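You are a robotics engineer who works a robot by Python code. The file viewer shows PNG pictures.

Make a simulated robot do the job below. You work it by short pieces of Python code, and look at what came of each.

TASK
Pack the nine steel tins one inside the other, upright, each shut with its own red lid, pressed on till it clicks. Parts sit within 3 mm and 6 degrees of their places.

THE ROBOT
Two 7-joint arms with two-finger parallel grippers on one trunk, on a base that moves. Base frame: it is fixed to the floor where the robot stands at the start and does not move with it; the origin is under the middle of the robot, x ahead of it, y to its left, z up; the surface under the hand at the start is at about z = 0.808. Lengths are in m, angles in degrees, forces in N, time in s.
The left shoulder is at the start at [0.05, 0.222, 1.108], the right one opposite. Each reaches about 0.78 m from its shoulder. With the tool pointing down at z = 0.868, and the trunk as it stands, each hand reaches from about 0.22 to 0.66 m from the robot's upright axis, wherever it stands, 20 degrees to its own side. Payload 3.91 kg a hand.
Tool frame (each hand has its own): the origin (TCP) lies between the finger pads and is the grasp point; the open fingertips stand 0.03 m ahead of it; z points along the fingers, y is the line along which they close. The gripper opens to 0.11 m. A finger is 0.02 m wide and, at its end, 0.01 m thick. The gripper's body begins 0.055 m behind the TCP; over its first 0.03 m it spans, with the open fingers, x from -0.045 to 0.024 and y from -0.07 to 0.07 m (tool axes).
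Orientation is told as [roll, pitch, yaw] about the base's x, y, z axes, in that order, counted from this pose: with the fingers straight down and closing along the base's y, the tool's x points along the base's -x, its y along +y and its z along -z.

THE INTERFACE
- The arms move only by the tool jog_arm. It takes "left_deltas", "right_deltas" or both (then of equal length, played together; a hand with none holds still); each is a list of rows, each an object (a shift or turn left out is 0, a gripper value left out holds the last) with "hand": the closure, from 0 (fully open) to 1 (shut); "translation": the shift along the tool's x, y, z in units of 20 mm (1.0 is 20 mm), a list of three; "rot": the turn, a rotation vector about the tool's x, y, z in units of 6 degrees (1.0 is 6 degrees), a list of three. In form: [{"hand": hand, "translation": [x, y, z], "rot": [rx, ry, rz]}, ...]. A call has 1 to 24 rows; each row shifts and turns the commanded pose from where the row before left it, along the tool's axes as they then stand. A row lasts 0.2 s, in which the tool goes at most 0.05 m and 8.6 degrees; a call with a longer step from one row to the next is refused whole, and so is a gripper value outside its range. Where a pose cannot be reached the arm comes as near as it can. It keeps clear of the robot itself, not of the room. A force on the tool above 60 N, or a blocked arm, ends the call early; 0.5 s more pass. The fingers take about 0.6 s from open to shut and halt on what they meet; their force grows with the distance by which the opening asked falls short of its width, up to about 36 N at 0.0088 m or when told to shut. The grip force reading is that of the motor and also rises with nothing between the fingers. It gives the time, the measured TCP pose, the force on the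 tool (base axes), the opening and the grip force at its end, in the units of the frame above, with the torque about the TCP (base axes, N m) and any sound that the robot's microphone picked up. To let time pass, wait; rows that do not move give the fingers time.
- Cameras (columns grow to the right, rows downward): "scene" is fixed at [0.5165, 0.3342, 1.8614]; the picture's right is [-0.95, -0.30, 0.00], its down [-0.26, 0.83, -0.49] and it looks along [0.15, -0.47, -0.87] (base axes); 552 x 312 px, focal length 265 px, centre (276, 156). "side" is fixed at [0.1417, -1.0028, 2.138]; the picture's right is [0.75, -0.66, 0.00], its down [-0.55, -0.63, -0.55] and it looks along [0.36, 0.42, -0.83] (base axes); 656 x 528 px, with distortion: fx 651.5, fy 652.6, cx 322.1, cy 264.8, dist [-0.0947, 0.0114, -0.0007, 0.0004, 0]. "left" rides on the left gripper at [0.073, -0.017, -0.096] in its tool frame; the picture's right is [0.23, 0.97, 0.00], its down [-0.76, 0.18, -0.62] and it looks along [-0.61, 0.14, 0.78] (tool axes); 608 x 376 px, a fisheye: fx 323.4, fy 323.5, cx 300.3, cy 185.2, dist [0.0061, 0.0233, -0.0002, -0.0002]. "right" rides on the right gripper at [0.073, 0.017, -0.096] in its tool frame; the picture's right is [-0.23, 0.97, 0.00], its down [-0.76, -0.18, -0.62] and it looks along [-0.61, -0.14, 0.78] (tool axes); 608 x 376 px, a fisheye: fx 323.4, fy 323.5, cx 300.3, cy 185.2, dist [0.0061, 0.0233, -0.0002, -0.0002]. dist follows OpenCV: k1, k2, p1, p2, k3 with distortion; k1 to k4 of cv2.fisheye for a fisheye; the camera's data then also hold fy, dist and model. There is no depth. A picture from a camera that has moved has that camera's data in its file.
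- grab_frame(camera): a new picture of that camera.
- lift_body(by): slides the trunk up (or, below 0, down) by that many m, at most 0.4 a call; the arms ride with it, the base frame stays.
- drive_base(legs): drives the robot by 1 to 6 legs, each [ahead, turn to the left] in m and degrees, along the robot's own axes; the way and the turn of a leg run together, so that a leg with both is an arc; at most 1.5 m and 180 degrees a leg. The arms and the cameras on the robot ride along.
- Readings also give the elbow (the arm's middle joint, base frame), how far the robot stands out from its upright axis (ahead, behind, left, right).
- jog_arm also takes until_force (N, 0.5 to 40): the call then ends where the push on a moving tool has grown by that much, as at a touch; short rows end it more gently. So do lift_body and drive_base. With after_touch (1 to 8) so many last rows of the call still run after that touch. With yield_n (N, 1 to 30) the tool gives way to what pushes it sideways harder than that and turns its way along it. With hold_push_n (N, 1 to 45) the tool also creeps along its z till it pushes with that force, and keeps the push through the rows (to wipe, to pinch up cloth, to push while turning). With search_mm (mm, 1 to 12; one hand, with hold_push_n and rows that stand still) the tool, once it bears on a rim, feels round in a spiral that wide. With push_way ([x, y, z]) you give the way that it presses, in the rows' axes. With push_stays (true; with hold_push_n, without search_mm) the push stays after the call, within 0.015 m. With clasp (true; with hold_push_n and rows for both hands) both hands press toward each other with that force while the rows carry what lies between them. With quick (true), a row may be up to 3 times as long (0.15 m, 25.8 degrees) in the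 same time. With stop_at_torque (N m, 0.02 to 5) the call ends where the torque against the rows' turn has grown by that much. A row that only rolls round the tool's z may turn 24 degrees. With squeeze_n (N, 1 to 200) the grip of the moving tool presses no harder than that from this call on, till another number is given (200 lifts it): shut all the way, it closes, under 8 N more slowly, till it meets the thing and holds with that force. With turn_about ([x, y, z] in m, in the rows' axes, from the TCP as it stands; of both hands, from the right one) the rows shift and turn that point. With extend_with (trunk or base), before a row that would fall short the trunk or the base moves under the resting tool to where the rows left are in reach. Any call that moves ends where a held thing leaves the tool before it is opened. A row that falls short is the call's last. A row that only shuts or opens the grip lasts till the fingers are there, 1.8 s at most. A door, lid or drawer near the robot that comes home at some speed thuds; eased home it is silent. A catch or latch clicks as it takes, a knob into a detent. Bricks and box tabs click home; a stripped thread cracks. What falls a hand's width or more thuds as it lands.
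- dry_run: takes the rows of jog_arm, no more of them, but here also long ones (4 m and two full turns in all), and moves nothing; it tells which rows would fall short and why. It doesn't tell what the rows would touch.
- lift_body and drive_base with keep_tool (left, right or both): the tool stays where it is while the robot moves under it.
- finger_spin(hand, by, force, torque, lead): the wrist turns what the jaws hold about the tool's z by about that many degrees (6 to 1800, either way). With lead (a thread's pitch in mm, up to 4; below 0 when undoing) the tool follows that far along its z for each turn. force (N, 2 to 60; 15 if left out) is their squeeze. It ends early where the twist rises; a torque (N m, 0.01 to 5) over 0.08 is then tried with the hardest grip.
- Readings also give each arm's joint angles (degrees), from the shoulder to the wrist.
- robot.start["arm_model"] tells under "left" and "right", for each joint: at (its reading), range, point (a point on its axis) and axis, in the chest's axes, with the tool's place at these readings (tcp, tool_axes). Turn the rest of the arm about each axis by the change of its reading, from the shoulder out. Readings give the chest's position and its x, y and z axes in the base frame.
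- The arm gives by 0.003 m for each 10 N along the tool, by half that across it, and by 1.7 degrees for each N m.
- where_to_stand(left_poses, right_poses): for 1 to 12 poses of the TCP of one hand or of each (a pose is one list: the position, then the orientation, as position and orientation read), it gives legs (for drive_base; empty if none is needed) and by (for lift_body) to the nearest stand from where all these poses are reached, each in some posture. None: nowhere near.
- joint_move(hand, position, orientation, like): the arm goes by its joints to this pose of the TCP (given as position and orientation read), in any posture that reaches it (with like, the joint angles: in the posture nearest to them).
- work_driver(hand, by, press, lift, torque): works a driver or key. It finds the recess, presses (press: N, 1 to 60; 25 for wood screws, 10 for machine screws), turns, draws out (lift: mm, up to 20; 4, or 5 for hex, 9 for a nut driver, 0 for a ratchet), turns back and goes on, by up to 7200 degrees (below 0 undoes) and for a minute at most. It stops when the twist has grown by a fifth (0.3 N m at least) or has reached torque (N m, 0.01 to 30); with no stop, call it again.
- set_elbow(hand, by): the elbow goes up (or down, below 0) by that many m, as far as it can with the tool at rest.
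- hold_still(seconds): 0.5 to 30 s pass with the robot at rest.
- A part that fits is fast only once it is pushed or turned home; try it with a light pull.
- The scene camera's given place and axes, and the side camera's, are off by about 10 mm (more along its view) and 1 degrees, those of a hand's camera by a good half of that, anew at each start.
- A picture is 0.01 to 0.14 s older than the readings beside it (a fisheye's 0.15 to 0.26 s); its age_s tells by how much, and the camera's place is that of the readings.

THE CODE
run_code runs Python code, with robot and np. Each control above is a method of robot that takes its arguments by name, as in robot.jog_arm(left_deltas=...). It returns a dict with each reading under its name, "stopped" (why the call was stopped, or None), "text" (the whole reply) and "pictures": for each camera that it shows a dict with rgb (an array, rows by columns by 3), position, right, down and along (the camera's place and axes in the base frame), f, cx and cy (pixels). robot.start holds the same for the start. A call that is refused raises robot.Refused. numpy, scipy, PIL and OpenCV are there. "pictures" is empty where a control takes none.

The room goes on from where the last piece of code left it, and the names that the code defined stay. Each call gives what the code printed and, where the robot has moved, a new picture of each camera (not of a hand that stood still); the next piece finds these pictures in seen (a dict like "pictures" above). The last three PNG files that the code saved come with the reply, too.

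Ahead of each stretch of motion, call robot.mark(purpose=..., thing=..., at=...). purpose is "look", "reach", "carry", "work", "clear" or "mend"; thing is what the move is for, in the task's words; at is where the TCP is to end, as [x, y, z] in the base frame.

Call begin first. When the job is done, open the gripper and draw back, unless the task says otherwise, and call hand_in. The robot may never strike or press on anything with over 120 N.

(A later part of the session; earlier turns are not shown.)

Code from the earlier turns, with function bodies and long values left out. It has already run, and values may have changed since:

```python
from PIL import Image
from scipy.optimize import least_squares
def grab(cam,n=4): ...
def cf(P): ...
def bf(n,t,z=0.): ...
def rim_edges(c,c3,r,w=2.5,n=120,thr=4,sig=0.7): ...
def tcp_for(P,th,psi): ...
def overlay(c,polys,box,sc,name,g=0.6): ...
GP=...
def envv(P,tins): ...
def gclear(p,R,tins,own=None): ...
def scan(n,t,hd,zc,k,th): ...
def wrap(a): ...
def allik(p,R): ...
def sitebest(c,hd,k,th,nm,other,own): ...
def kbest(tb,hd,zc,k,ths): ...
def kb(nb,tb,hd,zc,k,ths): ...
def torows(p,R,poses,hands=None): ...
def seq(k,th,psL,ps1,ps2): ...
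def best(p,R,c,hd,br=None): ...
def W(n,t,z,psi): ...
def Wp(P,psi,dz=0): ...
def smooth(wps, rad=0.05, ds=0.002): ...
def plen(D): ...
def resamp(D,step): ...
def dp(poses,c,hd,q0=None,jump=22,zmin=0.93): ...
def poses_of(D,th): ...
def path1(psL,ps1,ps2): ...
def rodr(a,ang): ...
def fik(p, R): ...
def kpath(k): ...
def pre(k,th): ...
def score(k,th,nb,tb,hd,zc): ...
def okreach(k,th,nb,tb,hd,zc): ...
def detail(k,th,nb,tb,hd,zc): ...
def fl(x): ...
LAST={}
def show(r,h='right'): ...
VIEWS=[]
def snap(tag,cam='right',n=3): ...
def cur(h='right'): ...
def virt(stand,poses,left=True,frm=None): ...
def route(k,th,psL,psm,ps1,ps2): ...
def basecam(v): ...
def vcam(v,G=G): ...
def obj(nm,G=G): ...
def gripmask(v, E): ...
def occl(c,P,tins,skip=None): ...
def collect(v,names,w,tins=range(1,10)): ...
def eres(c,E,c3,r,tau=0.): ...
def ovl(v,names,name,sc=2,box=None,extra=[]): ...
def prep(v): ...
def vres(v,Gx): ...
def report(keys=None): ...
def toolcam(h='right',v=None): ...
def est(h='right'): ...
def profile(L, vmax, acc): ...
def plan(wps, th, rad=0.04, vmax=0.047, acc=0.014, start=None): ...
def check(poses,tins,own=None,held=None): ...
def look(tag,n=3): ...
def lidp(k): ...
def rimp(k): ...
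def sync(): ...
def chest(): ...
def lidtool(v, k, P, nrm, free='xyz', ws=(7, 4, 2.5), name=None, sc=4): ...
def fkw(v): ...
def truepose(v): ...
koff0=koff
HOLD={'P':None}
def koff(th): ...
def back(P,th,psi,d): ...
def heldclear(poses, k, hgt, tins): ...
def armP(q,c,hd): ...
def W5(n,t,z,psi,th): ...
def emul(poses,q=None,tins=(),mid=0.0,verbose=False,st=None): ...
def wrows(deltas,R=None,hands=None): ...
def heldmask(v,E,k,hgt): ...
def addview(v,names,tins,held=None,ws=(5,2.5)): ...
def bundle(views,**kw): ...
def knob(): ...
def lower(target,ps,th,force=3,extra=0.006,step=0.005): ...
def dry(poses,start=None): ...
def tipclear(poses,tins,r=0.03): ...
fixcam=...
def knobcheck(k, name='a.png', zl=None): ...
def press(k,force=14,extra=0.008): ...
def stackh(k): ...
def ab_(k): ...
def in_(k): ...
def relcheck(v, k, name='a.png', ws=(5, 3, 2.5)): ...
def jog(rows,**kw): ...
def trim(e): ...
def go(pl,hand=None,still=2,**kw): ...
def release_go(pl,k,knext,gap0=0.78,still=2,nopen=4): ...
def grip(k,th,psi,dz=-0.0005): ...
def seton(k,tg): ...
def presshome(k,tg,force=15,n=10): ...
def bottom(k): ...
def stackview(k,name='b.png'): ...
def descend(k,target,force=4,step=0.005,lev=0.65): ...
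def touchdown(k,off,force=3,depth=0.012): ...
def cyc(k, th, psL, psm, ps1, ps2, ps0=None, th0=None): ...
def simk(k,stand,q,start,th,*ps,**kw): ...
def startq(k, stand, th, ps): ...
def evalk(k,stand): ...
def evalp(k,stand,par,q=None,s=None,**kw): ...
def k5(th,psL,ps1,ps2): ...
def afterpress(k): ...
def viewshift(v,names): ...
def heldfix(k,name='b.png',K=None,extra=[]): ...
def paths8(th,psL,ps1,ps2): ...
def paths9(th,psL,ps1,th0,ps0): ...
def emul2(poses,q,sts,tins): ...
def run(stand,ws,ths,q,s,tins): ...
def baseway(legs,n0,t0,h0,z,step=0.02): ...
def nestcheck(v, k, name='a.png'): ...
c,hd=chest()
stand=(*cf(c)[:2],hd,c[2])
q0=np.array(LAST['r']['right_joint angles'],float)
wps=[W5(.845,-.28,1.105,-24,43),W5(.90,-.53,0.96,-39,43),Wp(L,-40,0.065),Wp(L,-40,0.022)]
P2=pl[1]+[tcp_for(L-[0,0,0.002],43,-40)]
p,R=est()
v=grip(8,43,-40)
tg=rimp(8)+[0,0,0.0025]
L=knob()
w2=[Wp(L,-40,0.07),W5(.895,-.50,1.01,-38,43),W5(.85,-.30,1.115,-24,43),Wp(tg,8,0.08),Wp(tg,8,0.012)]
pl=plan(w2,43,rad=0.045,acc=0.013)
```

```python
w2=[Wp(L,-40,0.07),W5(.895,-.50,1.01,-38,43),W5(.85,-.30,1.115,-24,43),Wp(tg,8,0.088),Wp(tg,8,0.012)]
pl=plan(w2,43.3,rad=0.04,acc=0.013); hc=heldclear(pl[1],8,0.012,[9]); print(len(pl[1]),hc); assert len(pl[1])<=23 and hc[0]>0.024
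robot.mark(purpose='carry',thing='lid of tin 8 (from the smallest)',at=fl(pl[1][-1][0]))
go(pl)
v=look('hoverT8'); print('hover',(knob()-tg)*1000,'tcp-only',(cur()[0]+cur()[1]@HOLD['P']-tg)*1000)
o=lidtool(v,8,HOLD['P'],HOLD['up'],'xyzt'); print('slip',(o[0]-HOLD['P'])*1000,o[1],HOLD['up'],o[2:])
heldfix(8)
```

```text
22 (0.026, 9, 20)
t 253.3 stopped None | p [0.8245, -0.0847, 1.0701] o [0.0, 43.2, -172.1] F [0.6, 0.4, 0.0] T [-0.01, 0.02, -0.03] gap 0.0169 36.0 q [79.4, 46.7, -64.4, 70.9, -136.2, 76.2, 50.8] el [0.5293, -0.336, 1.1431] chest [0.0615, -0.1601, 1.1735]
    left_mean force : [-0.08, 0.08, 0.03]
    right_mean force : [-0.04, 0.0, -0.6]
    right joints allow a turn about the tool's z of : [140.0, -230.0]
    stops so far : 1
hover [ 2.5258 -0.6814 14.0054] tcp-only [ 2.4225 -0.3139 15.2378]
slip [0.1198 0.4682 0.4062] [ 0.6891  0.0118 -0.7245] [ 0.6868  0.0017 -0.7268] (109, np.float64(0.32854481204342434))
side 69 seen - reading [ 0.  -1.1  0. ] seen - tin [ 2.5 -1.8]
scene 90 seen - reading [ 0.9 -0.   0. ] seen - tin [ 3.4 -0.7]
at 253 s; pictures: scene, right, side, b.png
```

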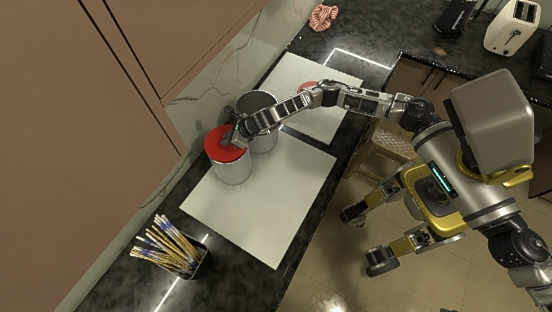

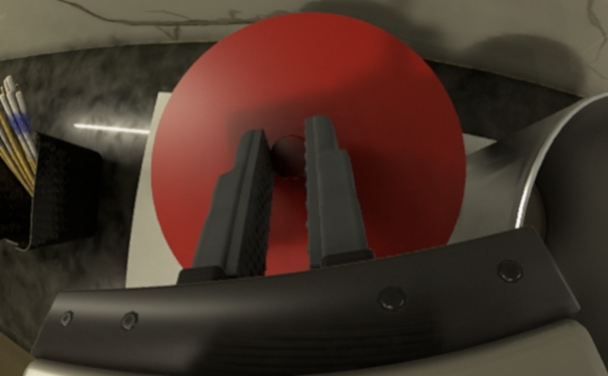

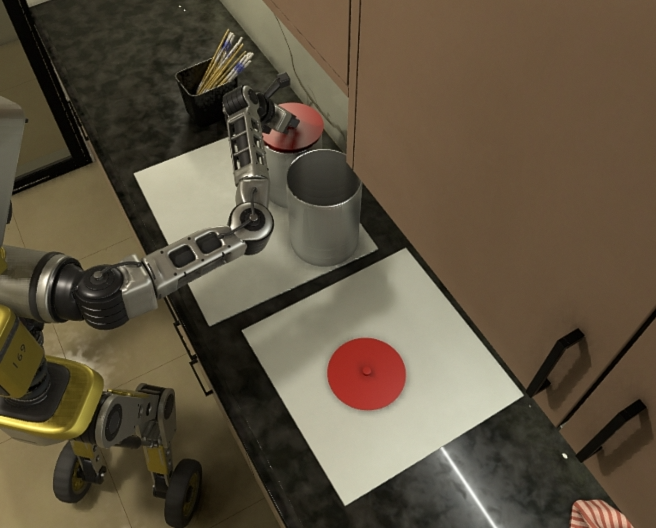

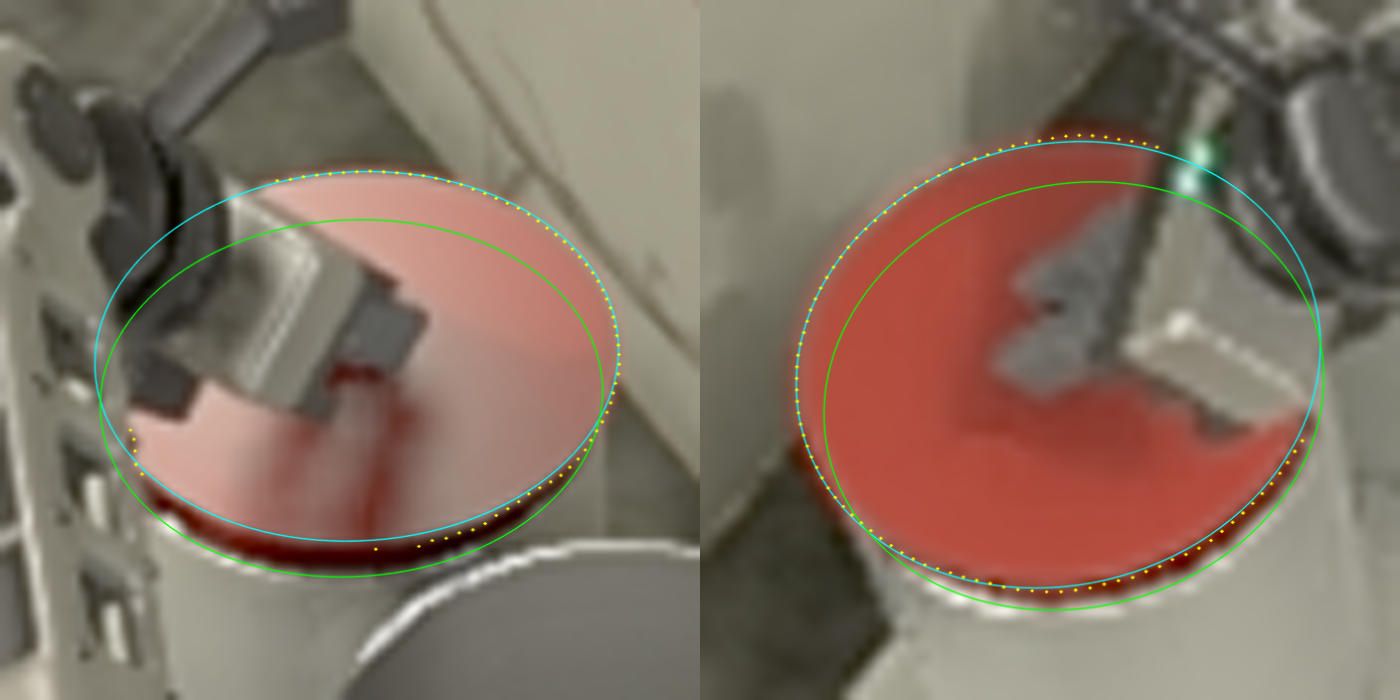

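```python
e=seton(8,tg+[0,0.0005,0])
if e[2]<0.003:
    r=presshome(8,tg,force=26,n=22)
```

```text
hover error [ -2.5258   1.1814 -14.0054] level 0.1845580537029175
t 256.5 stopped stopped in row 13 (right hand): the force on the tool changed by as much as was asked; the commanded pose now lies on the row's line, as far along as the tool got | p [0.8221, -0.0853, 1.0577] o [0.1, 43.3, -172.1] F [0.0, -0.4, 0.3] T [-0.03, -0.04, 0.02] gap 0.0169 35.7 q [77.9, 47.0, -64.7, 71.9, -137.0, 75.3, 52.2] el [0.5306, -0.3347, 1.1362] chest [0.0614, -0.1601, 1.1735]
    right joints allow a turn about the tool's z of : [140.0, -230.0]
    stops so far : 1
    stopped in row 13 (right hand) : the force on the tool changed by as much as was asked; the commanded pose now lies on the row's line, as far along as the tool got
touch: lid - seat [ 0.166  -0.8298  1.116 ] None
t 260.1 stopped stopped in row 15 (right hand): the force on the tool changed by as much as was asked; the commanded pose now lies on the row's line, as far along as the tool got | p [0.8212, -0.0848, 1.0542] o [-0.5, 45.3, -172.4] F [-3.8, -1.3, 3.7] T [-0.1, -0.04, -0.1] gap 0.0167 36.2 q [76.7, 47.7, -64.7, 73.6, -138.8, 73.7, 54.0] el [0.5319, -0.3411, 1.1294] chest [0.0621, -0.1609, 1.1728]
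    right joints allow a turn about the tool's z of : [130.0, -240.0]
    heard : snap
    stops so far : 1
    stopped in row 15 (right hand) : the force on the tool changed by as much as was asked; the commanded pose now lies on the row's line, as far along as the tool got
press: lid - seat [ 0.2055  0.1546 -0.3086] heard snap
at 260 s; pictures: scene, right, side
```

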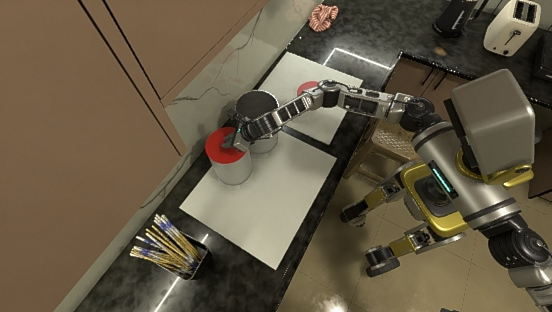

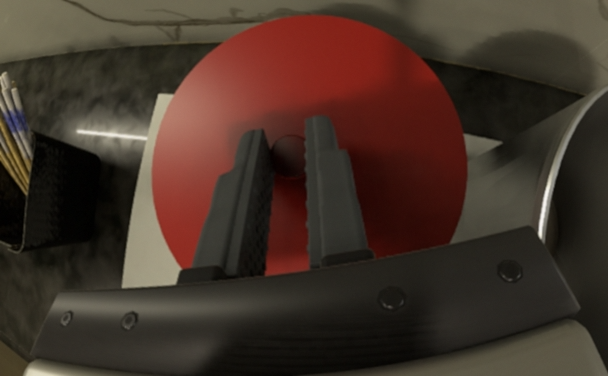

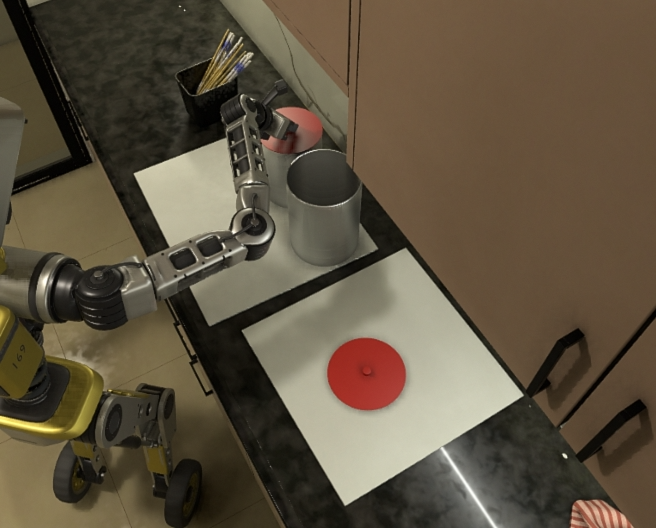

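```python
v=VIEWS[-1]; P0=HOLD['P'].copy(); u=est()[1].T@[0,0,1.]
o=lidtool(v,8,HOLD['P'],HOLD['up'],'xyzt'); print('fit',o,'press',u,np.degrees(np.arccos(-u[2])))
o2=lidtool(v,8,HOLD['P'],u,'xyz'); print('fit with level lid',(o2[0]-P0)*1000,o2[2:])
HOLD['up']=u.copy(); HOLD['P']=0.5*(P0+o2[0]); th=np.degrees(np.arccos(-u[2])); K0=knob(); print((K0-tg)*1000)
robot.mark(purpose='carry',thing='tin 8, shut, into tin 9',at=fl(tcp_for(in_(8),th,0)[0]))
r=jog(wrows([[0,0,0.004],[0,0,0.007],[0,0,0.007],[0,0,0.004],[0,0,0],[0,0,0],[0,0,0]]))
v=look('lift8'); print('knob moved',(knob()-K0)*1000,'bottom-top',(bottom(8)-knob())*1000)
o3=lidtool(v,8,HOLD['P'],HOLD['up'],'xyzt'); print('fit',(o3[0]-o[0])*1000,o3[1],o3[2:])
```

```text
fit (array([-0.0108,  0.0007,  0.0317]), array([ 0.7168,  0.0028, -0.6972]), 110, np.float64(0.28869563203547927)) press [ 0.7111 -0.0052 -0.7031] 45.3242805499416
fit with level lid [ 0.0225  0.1459 -0.2288] (109, np.float64(0.2748857054756046))
[ 0.143   0.0717 -0.2206]
t 262.3 stopped None | p [0.8232, -0.0857, 1.0744] o [-0.7, 44.8, -172.4] F [0.2, 0.1, -14.8] T [0.02, 0.2, 0.02] gap 0.0168 35.7 q [79.1, 47.4, -63.9, 73.0, -137.5, 76.2, 52.1] el [0.5345, -0.3389, 1.1426] chest [0.0637, -0.1608, 1.173]
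    left_mean force : [0.01, 0.08, -0.15]
    right_mean force : [0.02, -0.05, -15.28]
    right joints allow a turn about the tool's z of : [140.0, -230.0]
    stops so far : 1
knob moved [ 2.1069 -0.4833 19.6183] bottom-top [  -1.9961    0.2371 -215.2478]
fit [0.069  0.1994 0.1378] [ 0.7135  0.0124 -0.7005] (110, np.float64(0.3147036372415272))
at 262 s; pictures: scene, right, side
```

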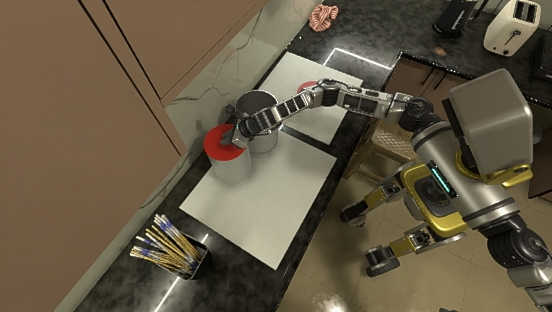

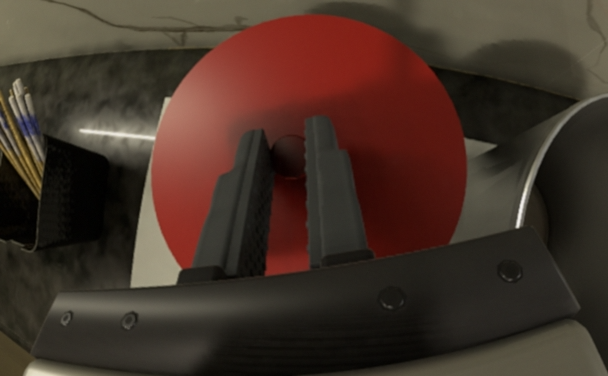

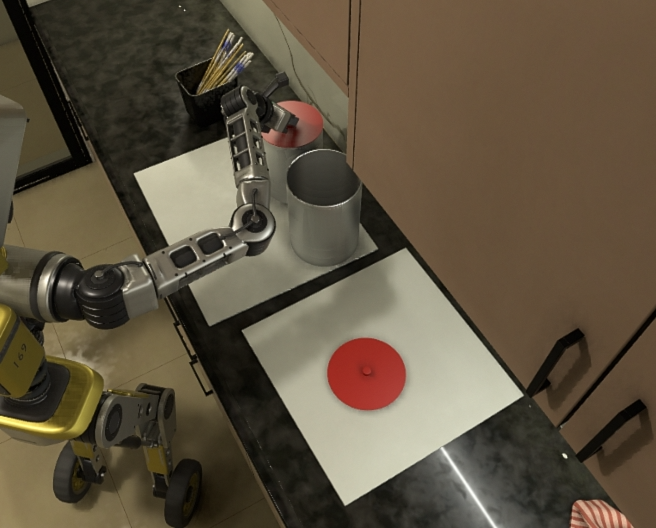

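```python
K=knob(); ab=ab_(8)+[0,0,0.003]; print(K,ab)
for ps1,ps2 in ((8,0),(10,5),(10,10),(8,-8)):
    wps=[np.r_[K[:2],ab[2]+0.02,ps1],Wp(ab,ps2,0.02),Wp(ab,ps2)]
    pl=plan(wps,th,acc=0.007,vmax=0.03); P_=[tcp_for(in_(8),th,ps2)]
    Q,cl,em=emul2(pl[1]+P_*3,np.array(LAST['r']['right_joint angles'],float),[chest()]*99,[9])
    print(ps1,ps2,len(pl[1]),check(pl[1],[9],9),heldclear(pl[1][:-3],8,stackh(8)+0.003,[9]),Q.min(0).round(),Q.max(0).round(),cl,dry(pl[1]),check(P_,[9],9))
    print('   top of gripper/camera',max((p_+GP@R_.T)[:,2].max() for p_,R_ in pl[1]))
```

```text
[ 0.8377 -0.0832  1.0437] [ 0.7829 -0.2676  1.2736]
8 0 18 (0.038, 'cabM', 10) (0.024, 9, 9) [  71.   32.  -65.   44. -137.   73.   30.] [ 110.   82.  -57.  103. -129.  106.   62.] (0.038, 'cabM') every row is in reach (0.015, 'T9', 0)
   top of gripper/camera 1.5067184255546167
10 5 18 (0.038, 'cabM', 10) (0.024, 9, 9) [  70.   33.  -65.   45. -137.   68.   28.] [ 110.   84.  -55.  103. -126.  104.   57.] (0.038, 'cabM') every row is in reach (0.015, 'T9', 0)
   top of gripper/camera 1.506704461378073
10 10 18 (0.038, 'cabM', 10) (0.024, 9, 9) [  69.   34.  -65.   45. -137.   63.   26.] [ 110.   86.  -54.  103. -123.  102.   51.] (0.038, 'cabM') every row is in reach (0.015, 'T9', 0)
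   top of gripper/camera 1.5066940394653183
8 -8 18 (0.038, 'cabM', 10) (0.024, 9, 9) [  72.   32.  -66.   44. -137.   76.   30.] [ 111.   79.  -59.  102. -134.  109.   70.] (0.038, 'cabM') every row is in reach (0.015, 'T9', 0)
   top of gripper/camera 1.5067365724958077
at 262 s; pictures: scene, side
```

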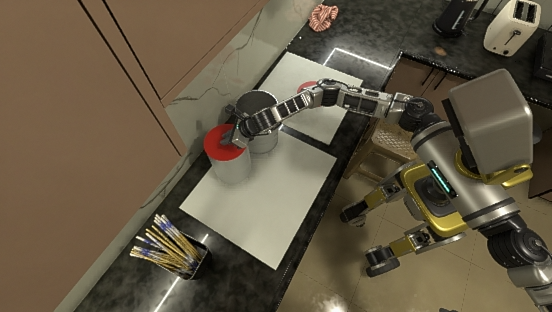

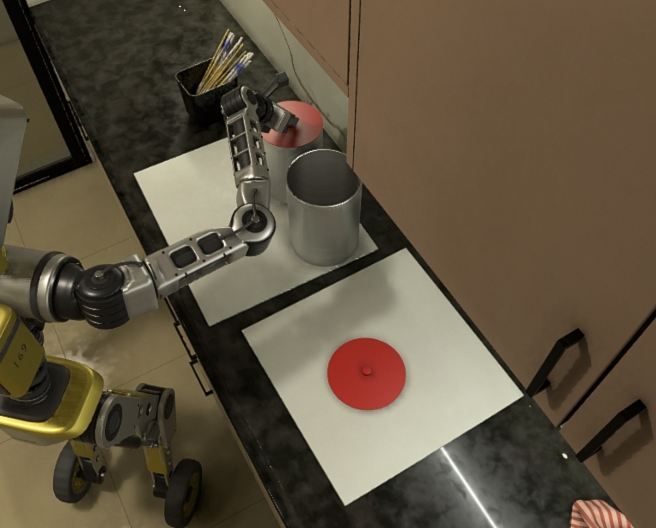

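```python
def seg(a,b,n=40): return np.array([bf(*(np.array(a)+(np.array(b)-np.array(a))*s)) for s in np.linspace(0,1,n)])
out=[]
for nm in ('side','scene'):
    c=fixcam(nm,grab(nm,4))
    pl_=[(seg((.70,-.385,1.545),(.70,.305,1.545)),(0,255,0),1),(seg((.70,-.385,1.415),(.70,-.8,1.415)),(0,255,255),1),(seg((.70,.305,1.415),(.70,.6,1.415)),(0,255,255),1),(seg((.70,-.385,1.415),(.70,-.385,1.545),10),(255,255,0),1),(seg((.70,.305,1.415),(.70,.305,1.545),10),(255,255,0),1),(seg((.70,-.385,1.505),(.70,.305,1.505)),(255,0,0),1)]
    h,w=c['rgb'].shape[:2]; o=overlay(c,pl_,(0,0,w,h),2,None); out.append(o)
Image.fromarray(out[0]).save('a.png'); Image.fromarray(out[1]).save('b.png')
```

```text
at 262 s; pictures: a.png, b.png
```

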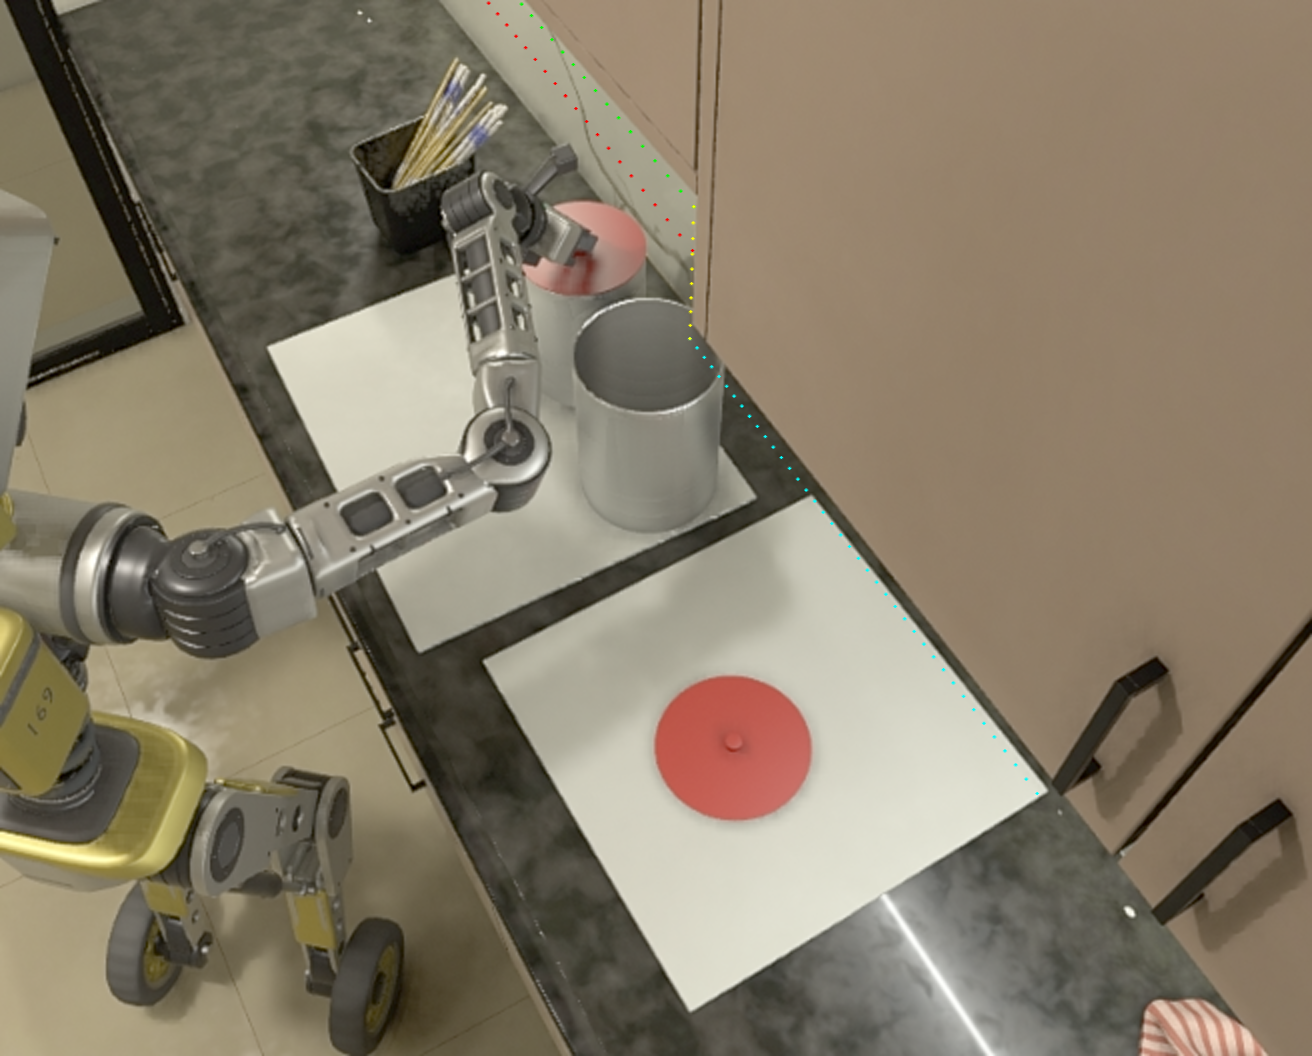

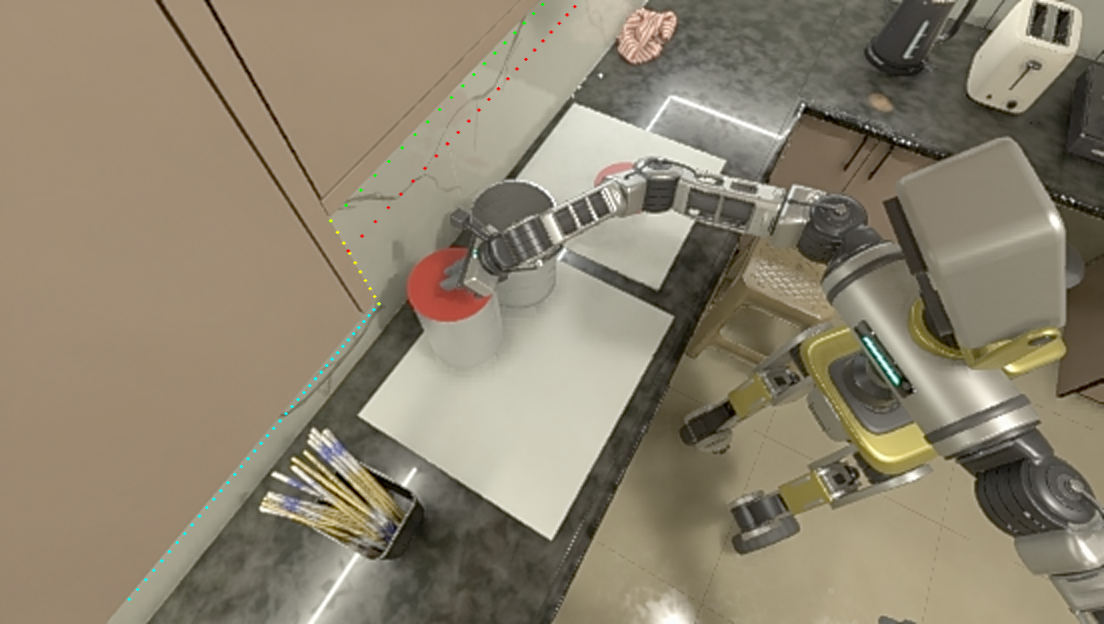

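```python
wps=[np.r_[K[:2],ab[2]+0.017,9],Wp(ab,6,0.017),Wp(ab,6)]
pl=plan(wps,th,acc=0.006,vmax=0.028); print(len(pl[1]),check(pl[1],[9],9),heldclear(pl[1][:-3],8,stackh(8)+0.003,[9]))
assert len(pl[1])<=22
go(pl,still=3)
v=look('abT9'); print('knob-ab',(knob()-ab_(8))*1000,'bottom - rim9',(bottom(8)-rimp(9))*1000)
o3=lidtool(v,8,HOLD['P'],HOLD['up'],'xyzt'); print('fit',(o3[0]-o[0])*1000,o3[1],HOLD['up'],o3[2:])
stackview(8)
```

```text
20 (0.041, 'cabM', 11) (0.021, 9, 10)
t 267.1 stopped None | p [0.7694, -0.2691, 1.3041] o [0.2, 45.5, -173.9] F [-0.6, 0.3, -15.1] T [0.0, 0.23, -0.04] gap 0.0168 36.1 q [104.9, 64.2, -55.0, 79.9, -125.4, 102.6, 30.5] el [0.5065, -0.4254, 1.2198] chest [0.0638, -0.1612, 1.173]
    left_mean force : [-0.2, -0.02, -0.33]
    right_mean force : [0.28, -0.07, -15.5]
    right joints allow a turn about the tool's z of : [150.0, -200.0]
    stops so far : 1
knob-ab [ 0.713  -0.1028  2.434 ] bottom - rim9 [ 1.7136 -1.6314 10.4418]
fit [[-161010.9729 -140999.6522 -117967.9764]
 [-162010.9729 -140999.6522 -117967.9764]
 [-162010.9729 -140999.6522 -117967.9764]
 ...
 [-150010.9729 -146999.6522 -130967.9764]
 [-151010.9729 -146999.6522 -130967.9764]
 [-151010.9729 -147999.6522 -130967.9764]] [ 0.7124  0.0034 -0.7018] [ 0.7111 -0.0052 -0.7031] (87, np.float64(0.361686122368267))
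at 267 s; pictures: scene, right, side, b.png
```

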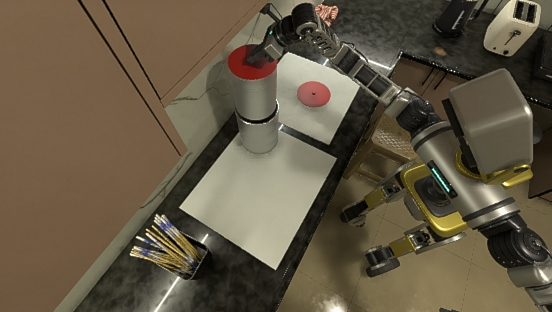

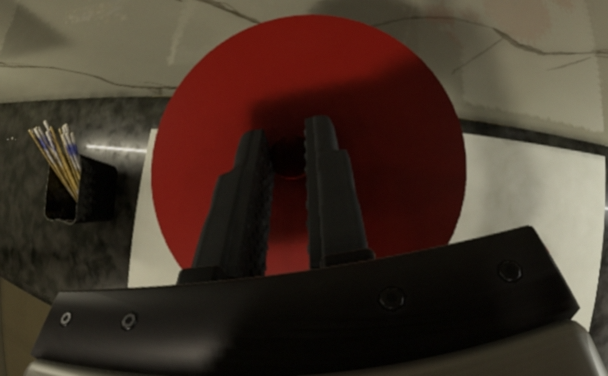

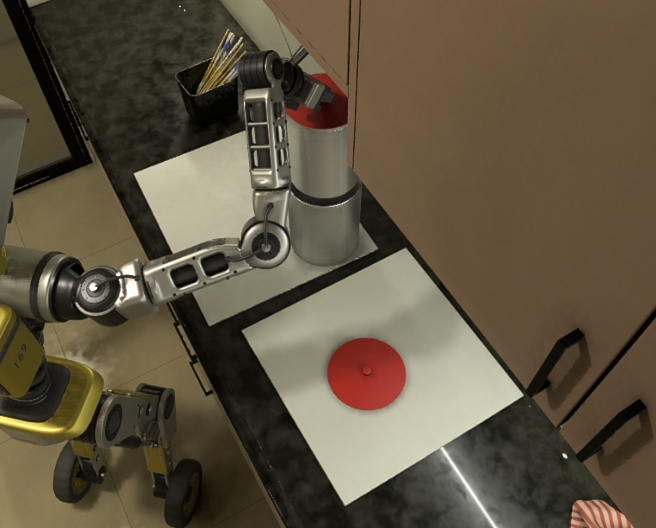

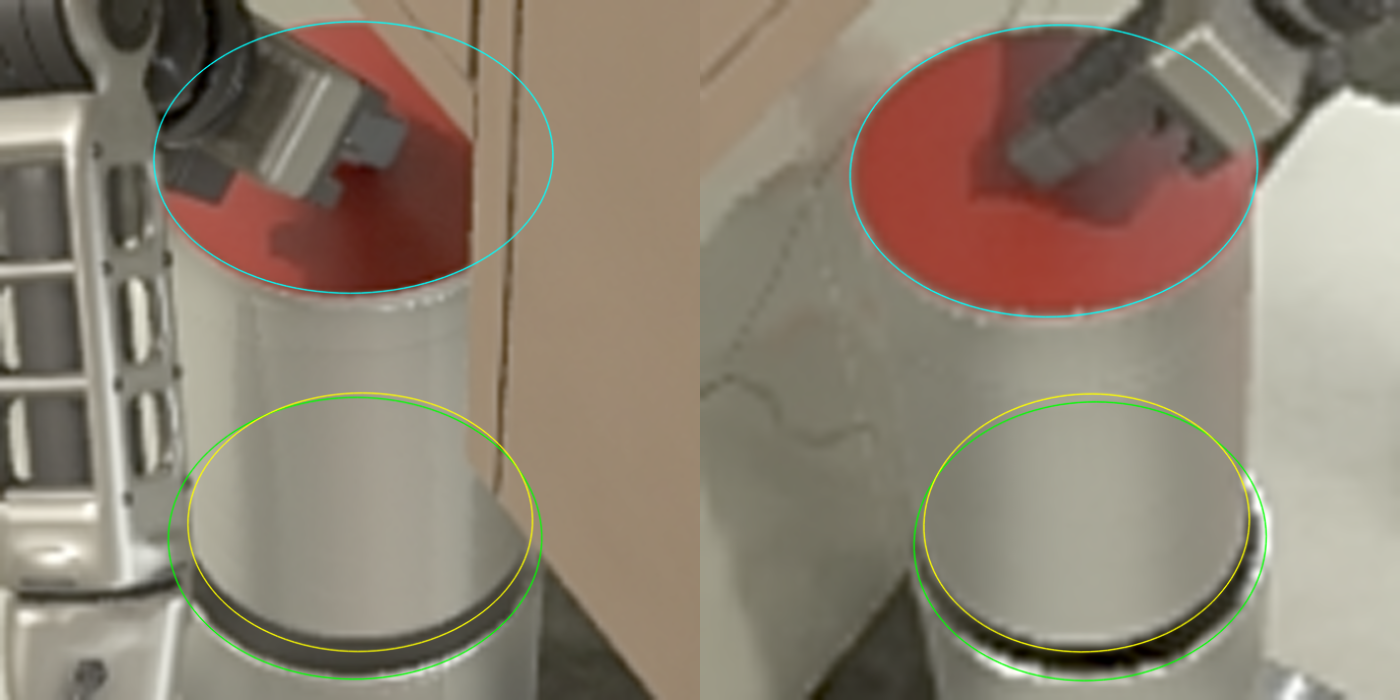

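```python
r=descend(8,in_(8)+[0,0,0.007],step=0.008)
v=look('low8'); print('knob - target',(knob()-in_(8))*1000,'bottom-top',(bottom(8)-knob())*1000)
p,R=cur(); print('tcp-only',(p+R@HOLD['P']-in_(8))*1000,-R@HOLD['up']*stackh(8)*1000)
off=relcheck(v,8,'b.png')
```

```text
t 277.5 stopped None | p [0.7644, -0.2686, 1.0652] o [-0.3, 45.3, -174.1] F [-0.6, -0.2, -15.4] T [-0.01, 0.25, 0.01] gap 0.0168 36.5 q [70.9, 85.2, -64.5, 104.1, -126.1, 68.3, 55.6] el [0.4545, -0.5127, 1.168] chest [0.0637, -0.1612, 1.173]
    left_mean force : [0.1, -0.01, -0.08]
    right_mean force : [-0.49, -0.31, -15.34]
    right joints allow a turn about the tool's z of : [110.0, -220.0]
    stops so far : 1
knob - target [-4.1166 -0.063   5.9522] bottom-top [  -0.0231   -0.4868 -215.2567]
tcp-only [-4.0364  0.3041  6.9388] [  -0.052    -0.3301 -215.2569]
rim pts 61 rim shift [ 0.   0.2 -2.2] lid slip [ 0.3 -0.5  0.1] 104 lid - rim [ -4.1  -0.4 -11. ]
at 278 s; pictures: scene, right, side, b.png
```

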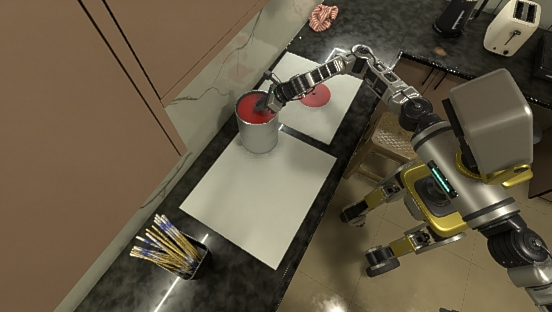

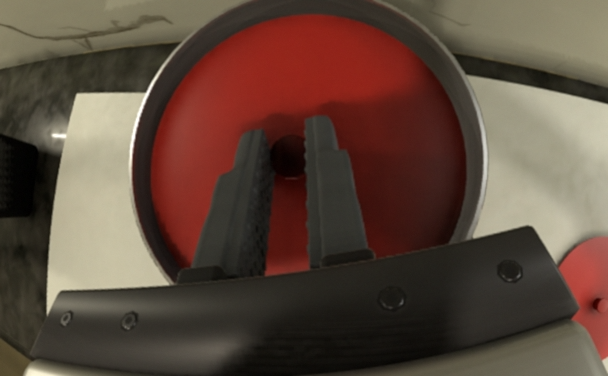

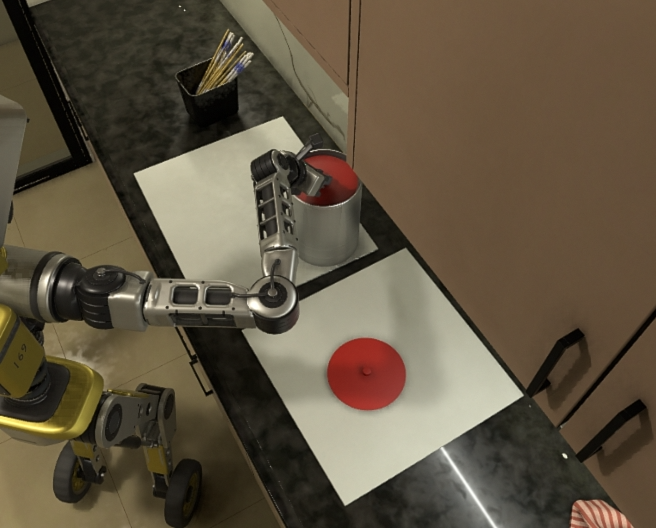

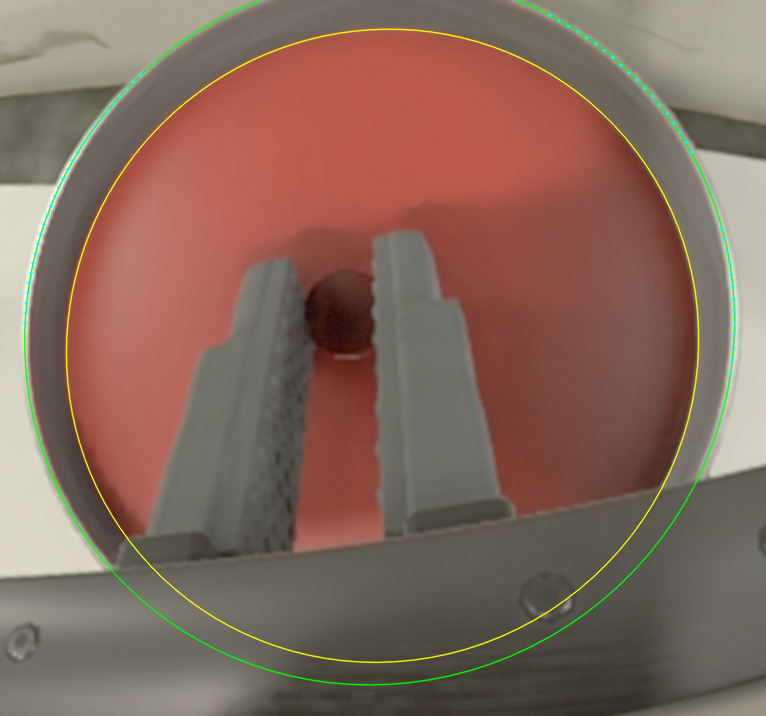

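```python
r=jog(wrows([[0.002,0.0002,0],[0.0016,0.0002,0],[0,0,0]]+[[0,0,-0.0015]]*20),until_force=16); v=look('in8'); print('knob - target',(knob()-in_(8))*1000,'bottom-top',(bottom(8)-knob())*1000); off2=relcheck(v,8)
```

```text
t 280.9 stopped stopped in row 15 (right hand): the force on the tool changed by as much as was asked; the commanded pose now lies on the row's line, as far along as the tool got | p [0.7707, -0.2687, 1.0575] o [-0.4, 46.0, -174.1] F [-0.2, -0.4, -11.7] T [-0.1, 0.08, 0.02] gap 0.0168 35.7 q [69.6, 84.6, -64.7, 103.0, -127.5, 66.3, 56.1] el [0.4537, -0.5103, 1.1658] chest [0.0638, -0.1603, 1.1726]
    right joints allow a turn about the tool's z of : [110.0, -220.0]
    stops so far : 1
    stopped in row 15 (right hand) : the force on the tool changed by as much as was asked; the commanded pose now lies on the row's line, as far along as the tool got
knob - target [ 2.4569  0.6859 -0.4931] bottom-top [   2.7311   -0.1193 -215.2398]
rim pts 63 rim shift [ 0.6 -0.3 -1.1] lid slip [-0.6 -0.2 -0.7] 63 lid - rim [  1.9   0.9 -18.4]
at 281 s; pictures: scene, right, side, a.png
```

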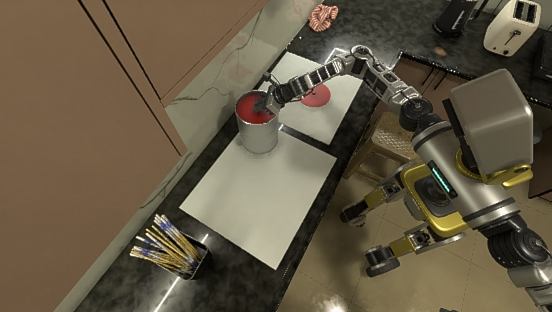

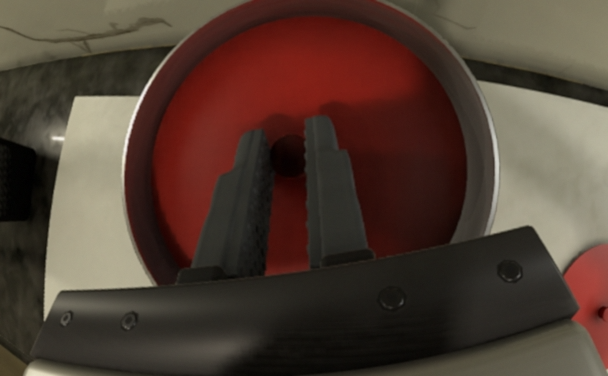

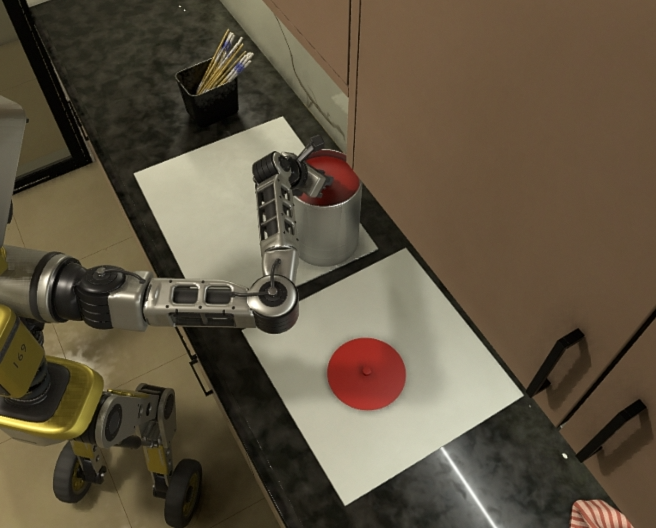

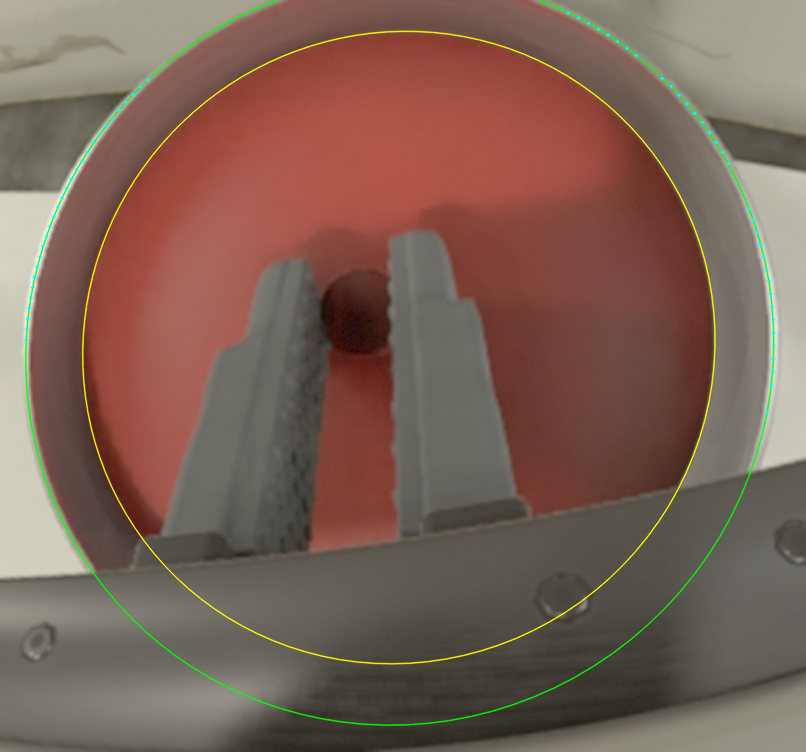

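```python
robot.mark(purpose='mend',thing='tin 8, shut, centred in tin 9',at=fl(est()[0]+[-0.0022,-0.0008,0]))
r=jog(wrows([[0,0,0.003],[-0.0006,-0.0002,0.002],[-0.0007,-0.0003,0],[0,0,0],[0,0,0]]))
v=look('low8b'); print('knob - target',(knob()-in_(8))*1000,'bottom-top',(bottom(8)-knob())*1000)
p,R=cur(); print('tcp-only',(p+R@HOLD['P']-in_(8))*1000,-R@HOLD['up']*stackh(8)*1000)
off=relcheck(v,8,'b.png')
```

```text
t 282.2 stopped None | p [0.7698, -0.2669, 1.0611] o [-0.3, 45.5, -174.0] F [-0.3, 0.6, -14.9] T [0.01, 0.2, 0.0] gap 0.0168 35.5 q [70.0, 84.5, -64.3, 103.0, -126.7, 67.3, 55.5] el [0.4538, -0.5091, 1.1662] chest [0.0646, -0.1599, 1.173]
    left_mean force : [0.41, 0.29, 0.08]
    right_mean force : [0.31, 0.04, -15.55]
    right joints allow a turn about the tool's z of : [110.0, -220.0]
    stops so far : 1
knob - target [1.2476 1.24   2.2732] bottom-top [   0.665    -0.4664 -215.2557]
tcp-only [1.4654 2.0402 2.8896] [   0.6958   -0.2516 -215.2559]
rim pts 61 rim shift [ 0.6  0.3 -0.8] lid slip [-0.3 -0.3 -0.3] 102 lid - rim [  0.6   0.9 -16. ]
at 282 s; pictures: scene, side, b.png
```

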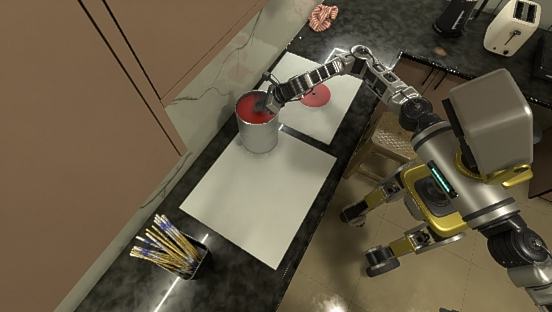

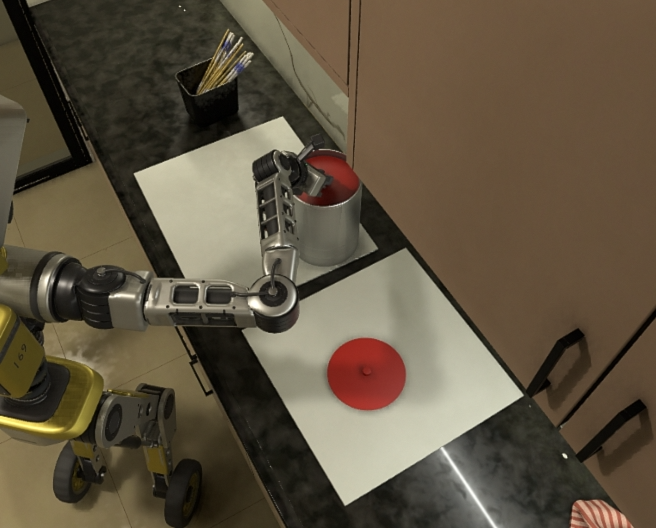

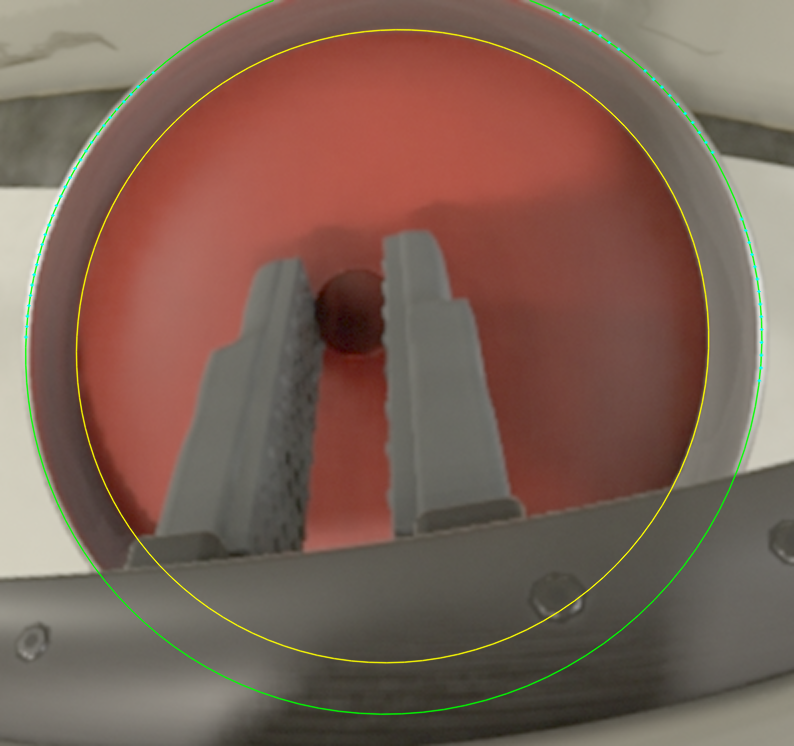

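```python
robot.mark(purpose='carry',thing='tin 8, shut, into tin 9',at=fl(est()[0]+[-0.001,-0.0005,-0.003]))
r=jog(wrows([[-0.001,-0.0002,0],[0,0,0]]+[[0,0,-0.0015]]*18),until_force=16); v=look('in8b'); print('knob - target',(knob()-in_(8))*1000,'bottom-top',(bottom(8)-knob())*1000); off2=relcheck(v,8)
```

```text
t 284.7 stopped stopped in row 10 (right hand): the force on the tool changed by as much as was asked; the commanded pose now lies on the row's line, as far along as the tool got | p [0.7685, -0.2684, 1.0588] o [-0.2, 46.1, -174.1] F [0.1, -1.3, -6.4] T [-0.01, -0.04, -0.04] gap 0.0168 35.6 q [69.2, 84.9, -64.4, 103.6, -127.8, 66.5, 56.6] el [0.4548, -0.5122, 1.1643] chest [0.0639, -0.1606, 1.1732]
    right joints allow a turn about the tool's z of : [110.0, -230.0]
    stops so far : 1
    stopped in row 10 (right hand) : the force on the tool changed by as much as was asked; the commanded pose now lies on the row's line, as far along as the tool got
knob - target [-0.3163  0.1745 -0.1865] bottom-top [   2.9378   -0.435  -215.2367]
rim pts 62 rim shift [-0.2 -0.4 -0.7] lid slip [-0.7 -0.2 -0.7] 87 lid - rim [ -0.1   0.5 -18.5]
at 285 s; pictures: scene, side, a.png
```

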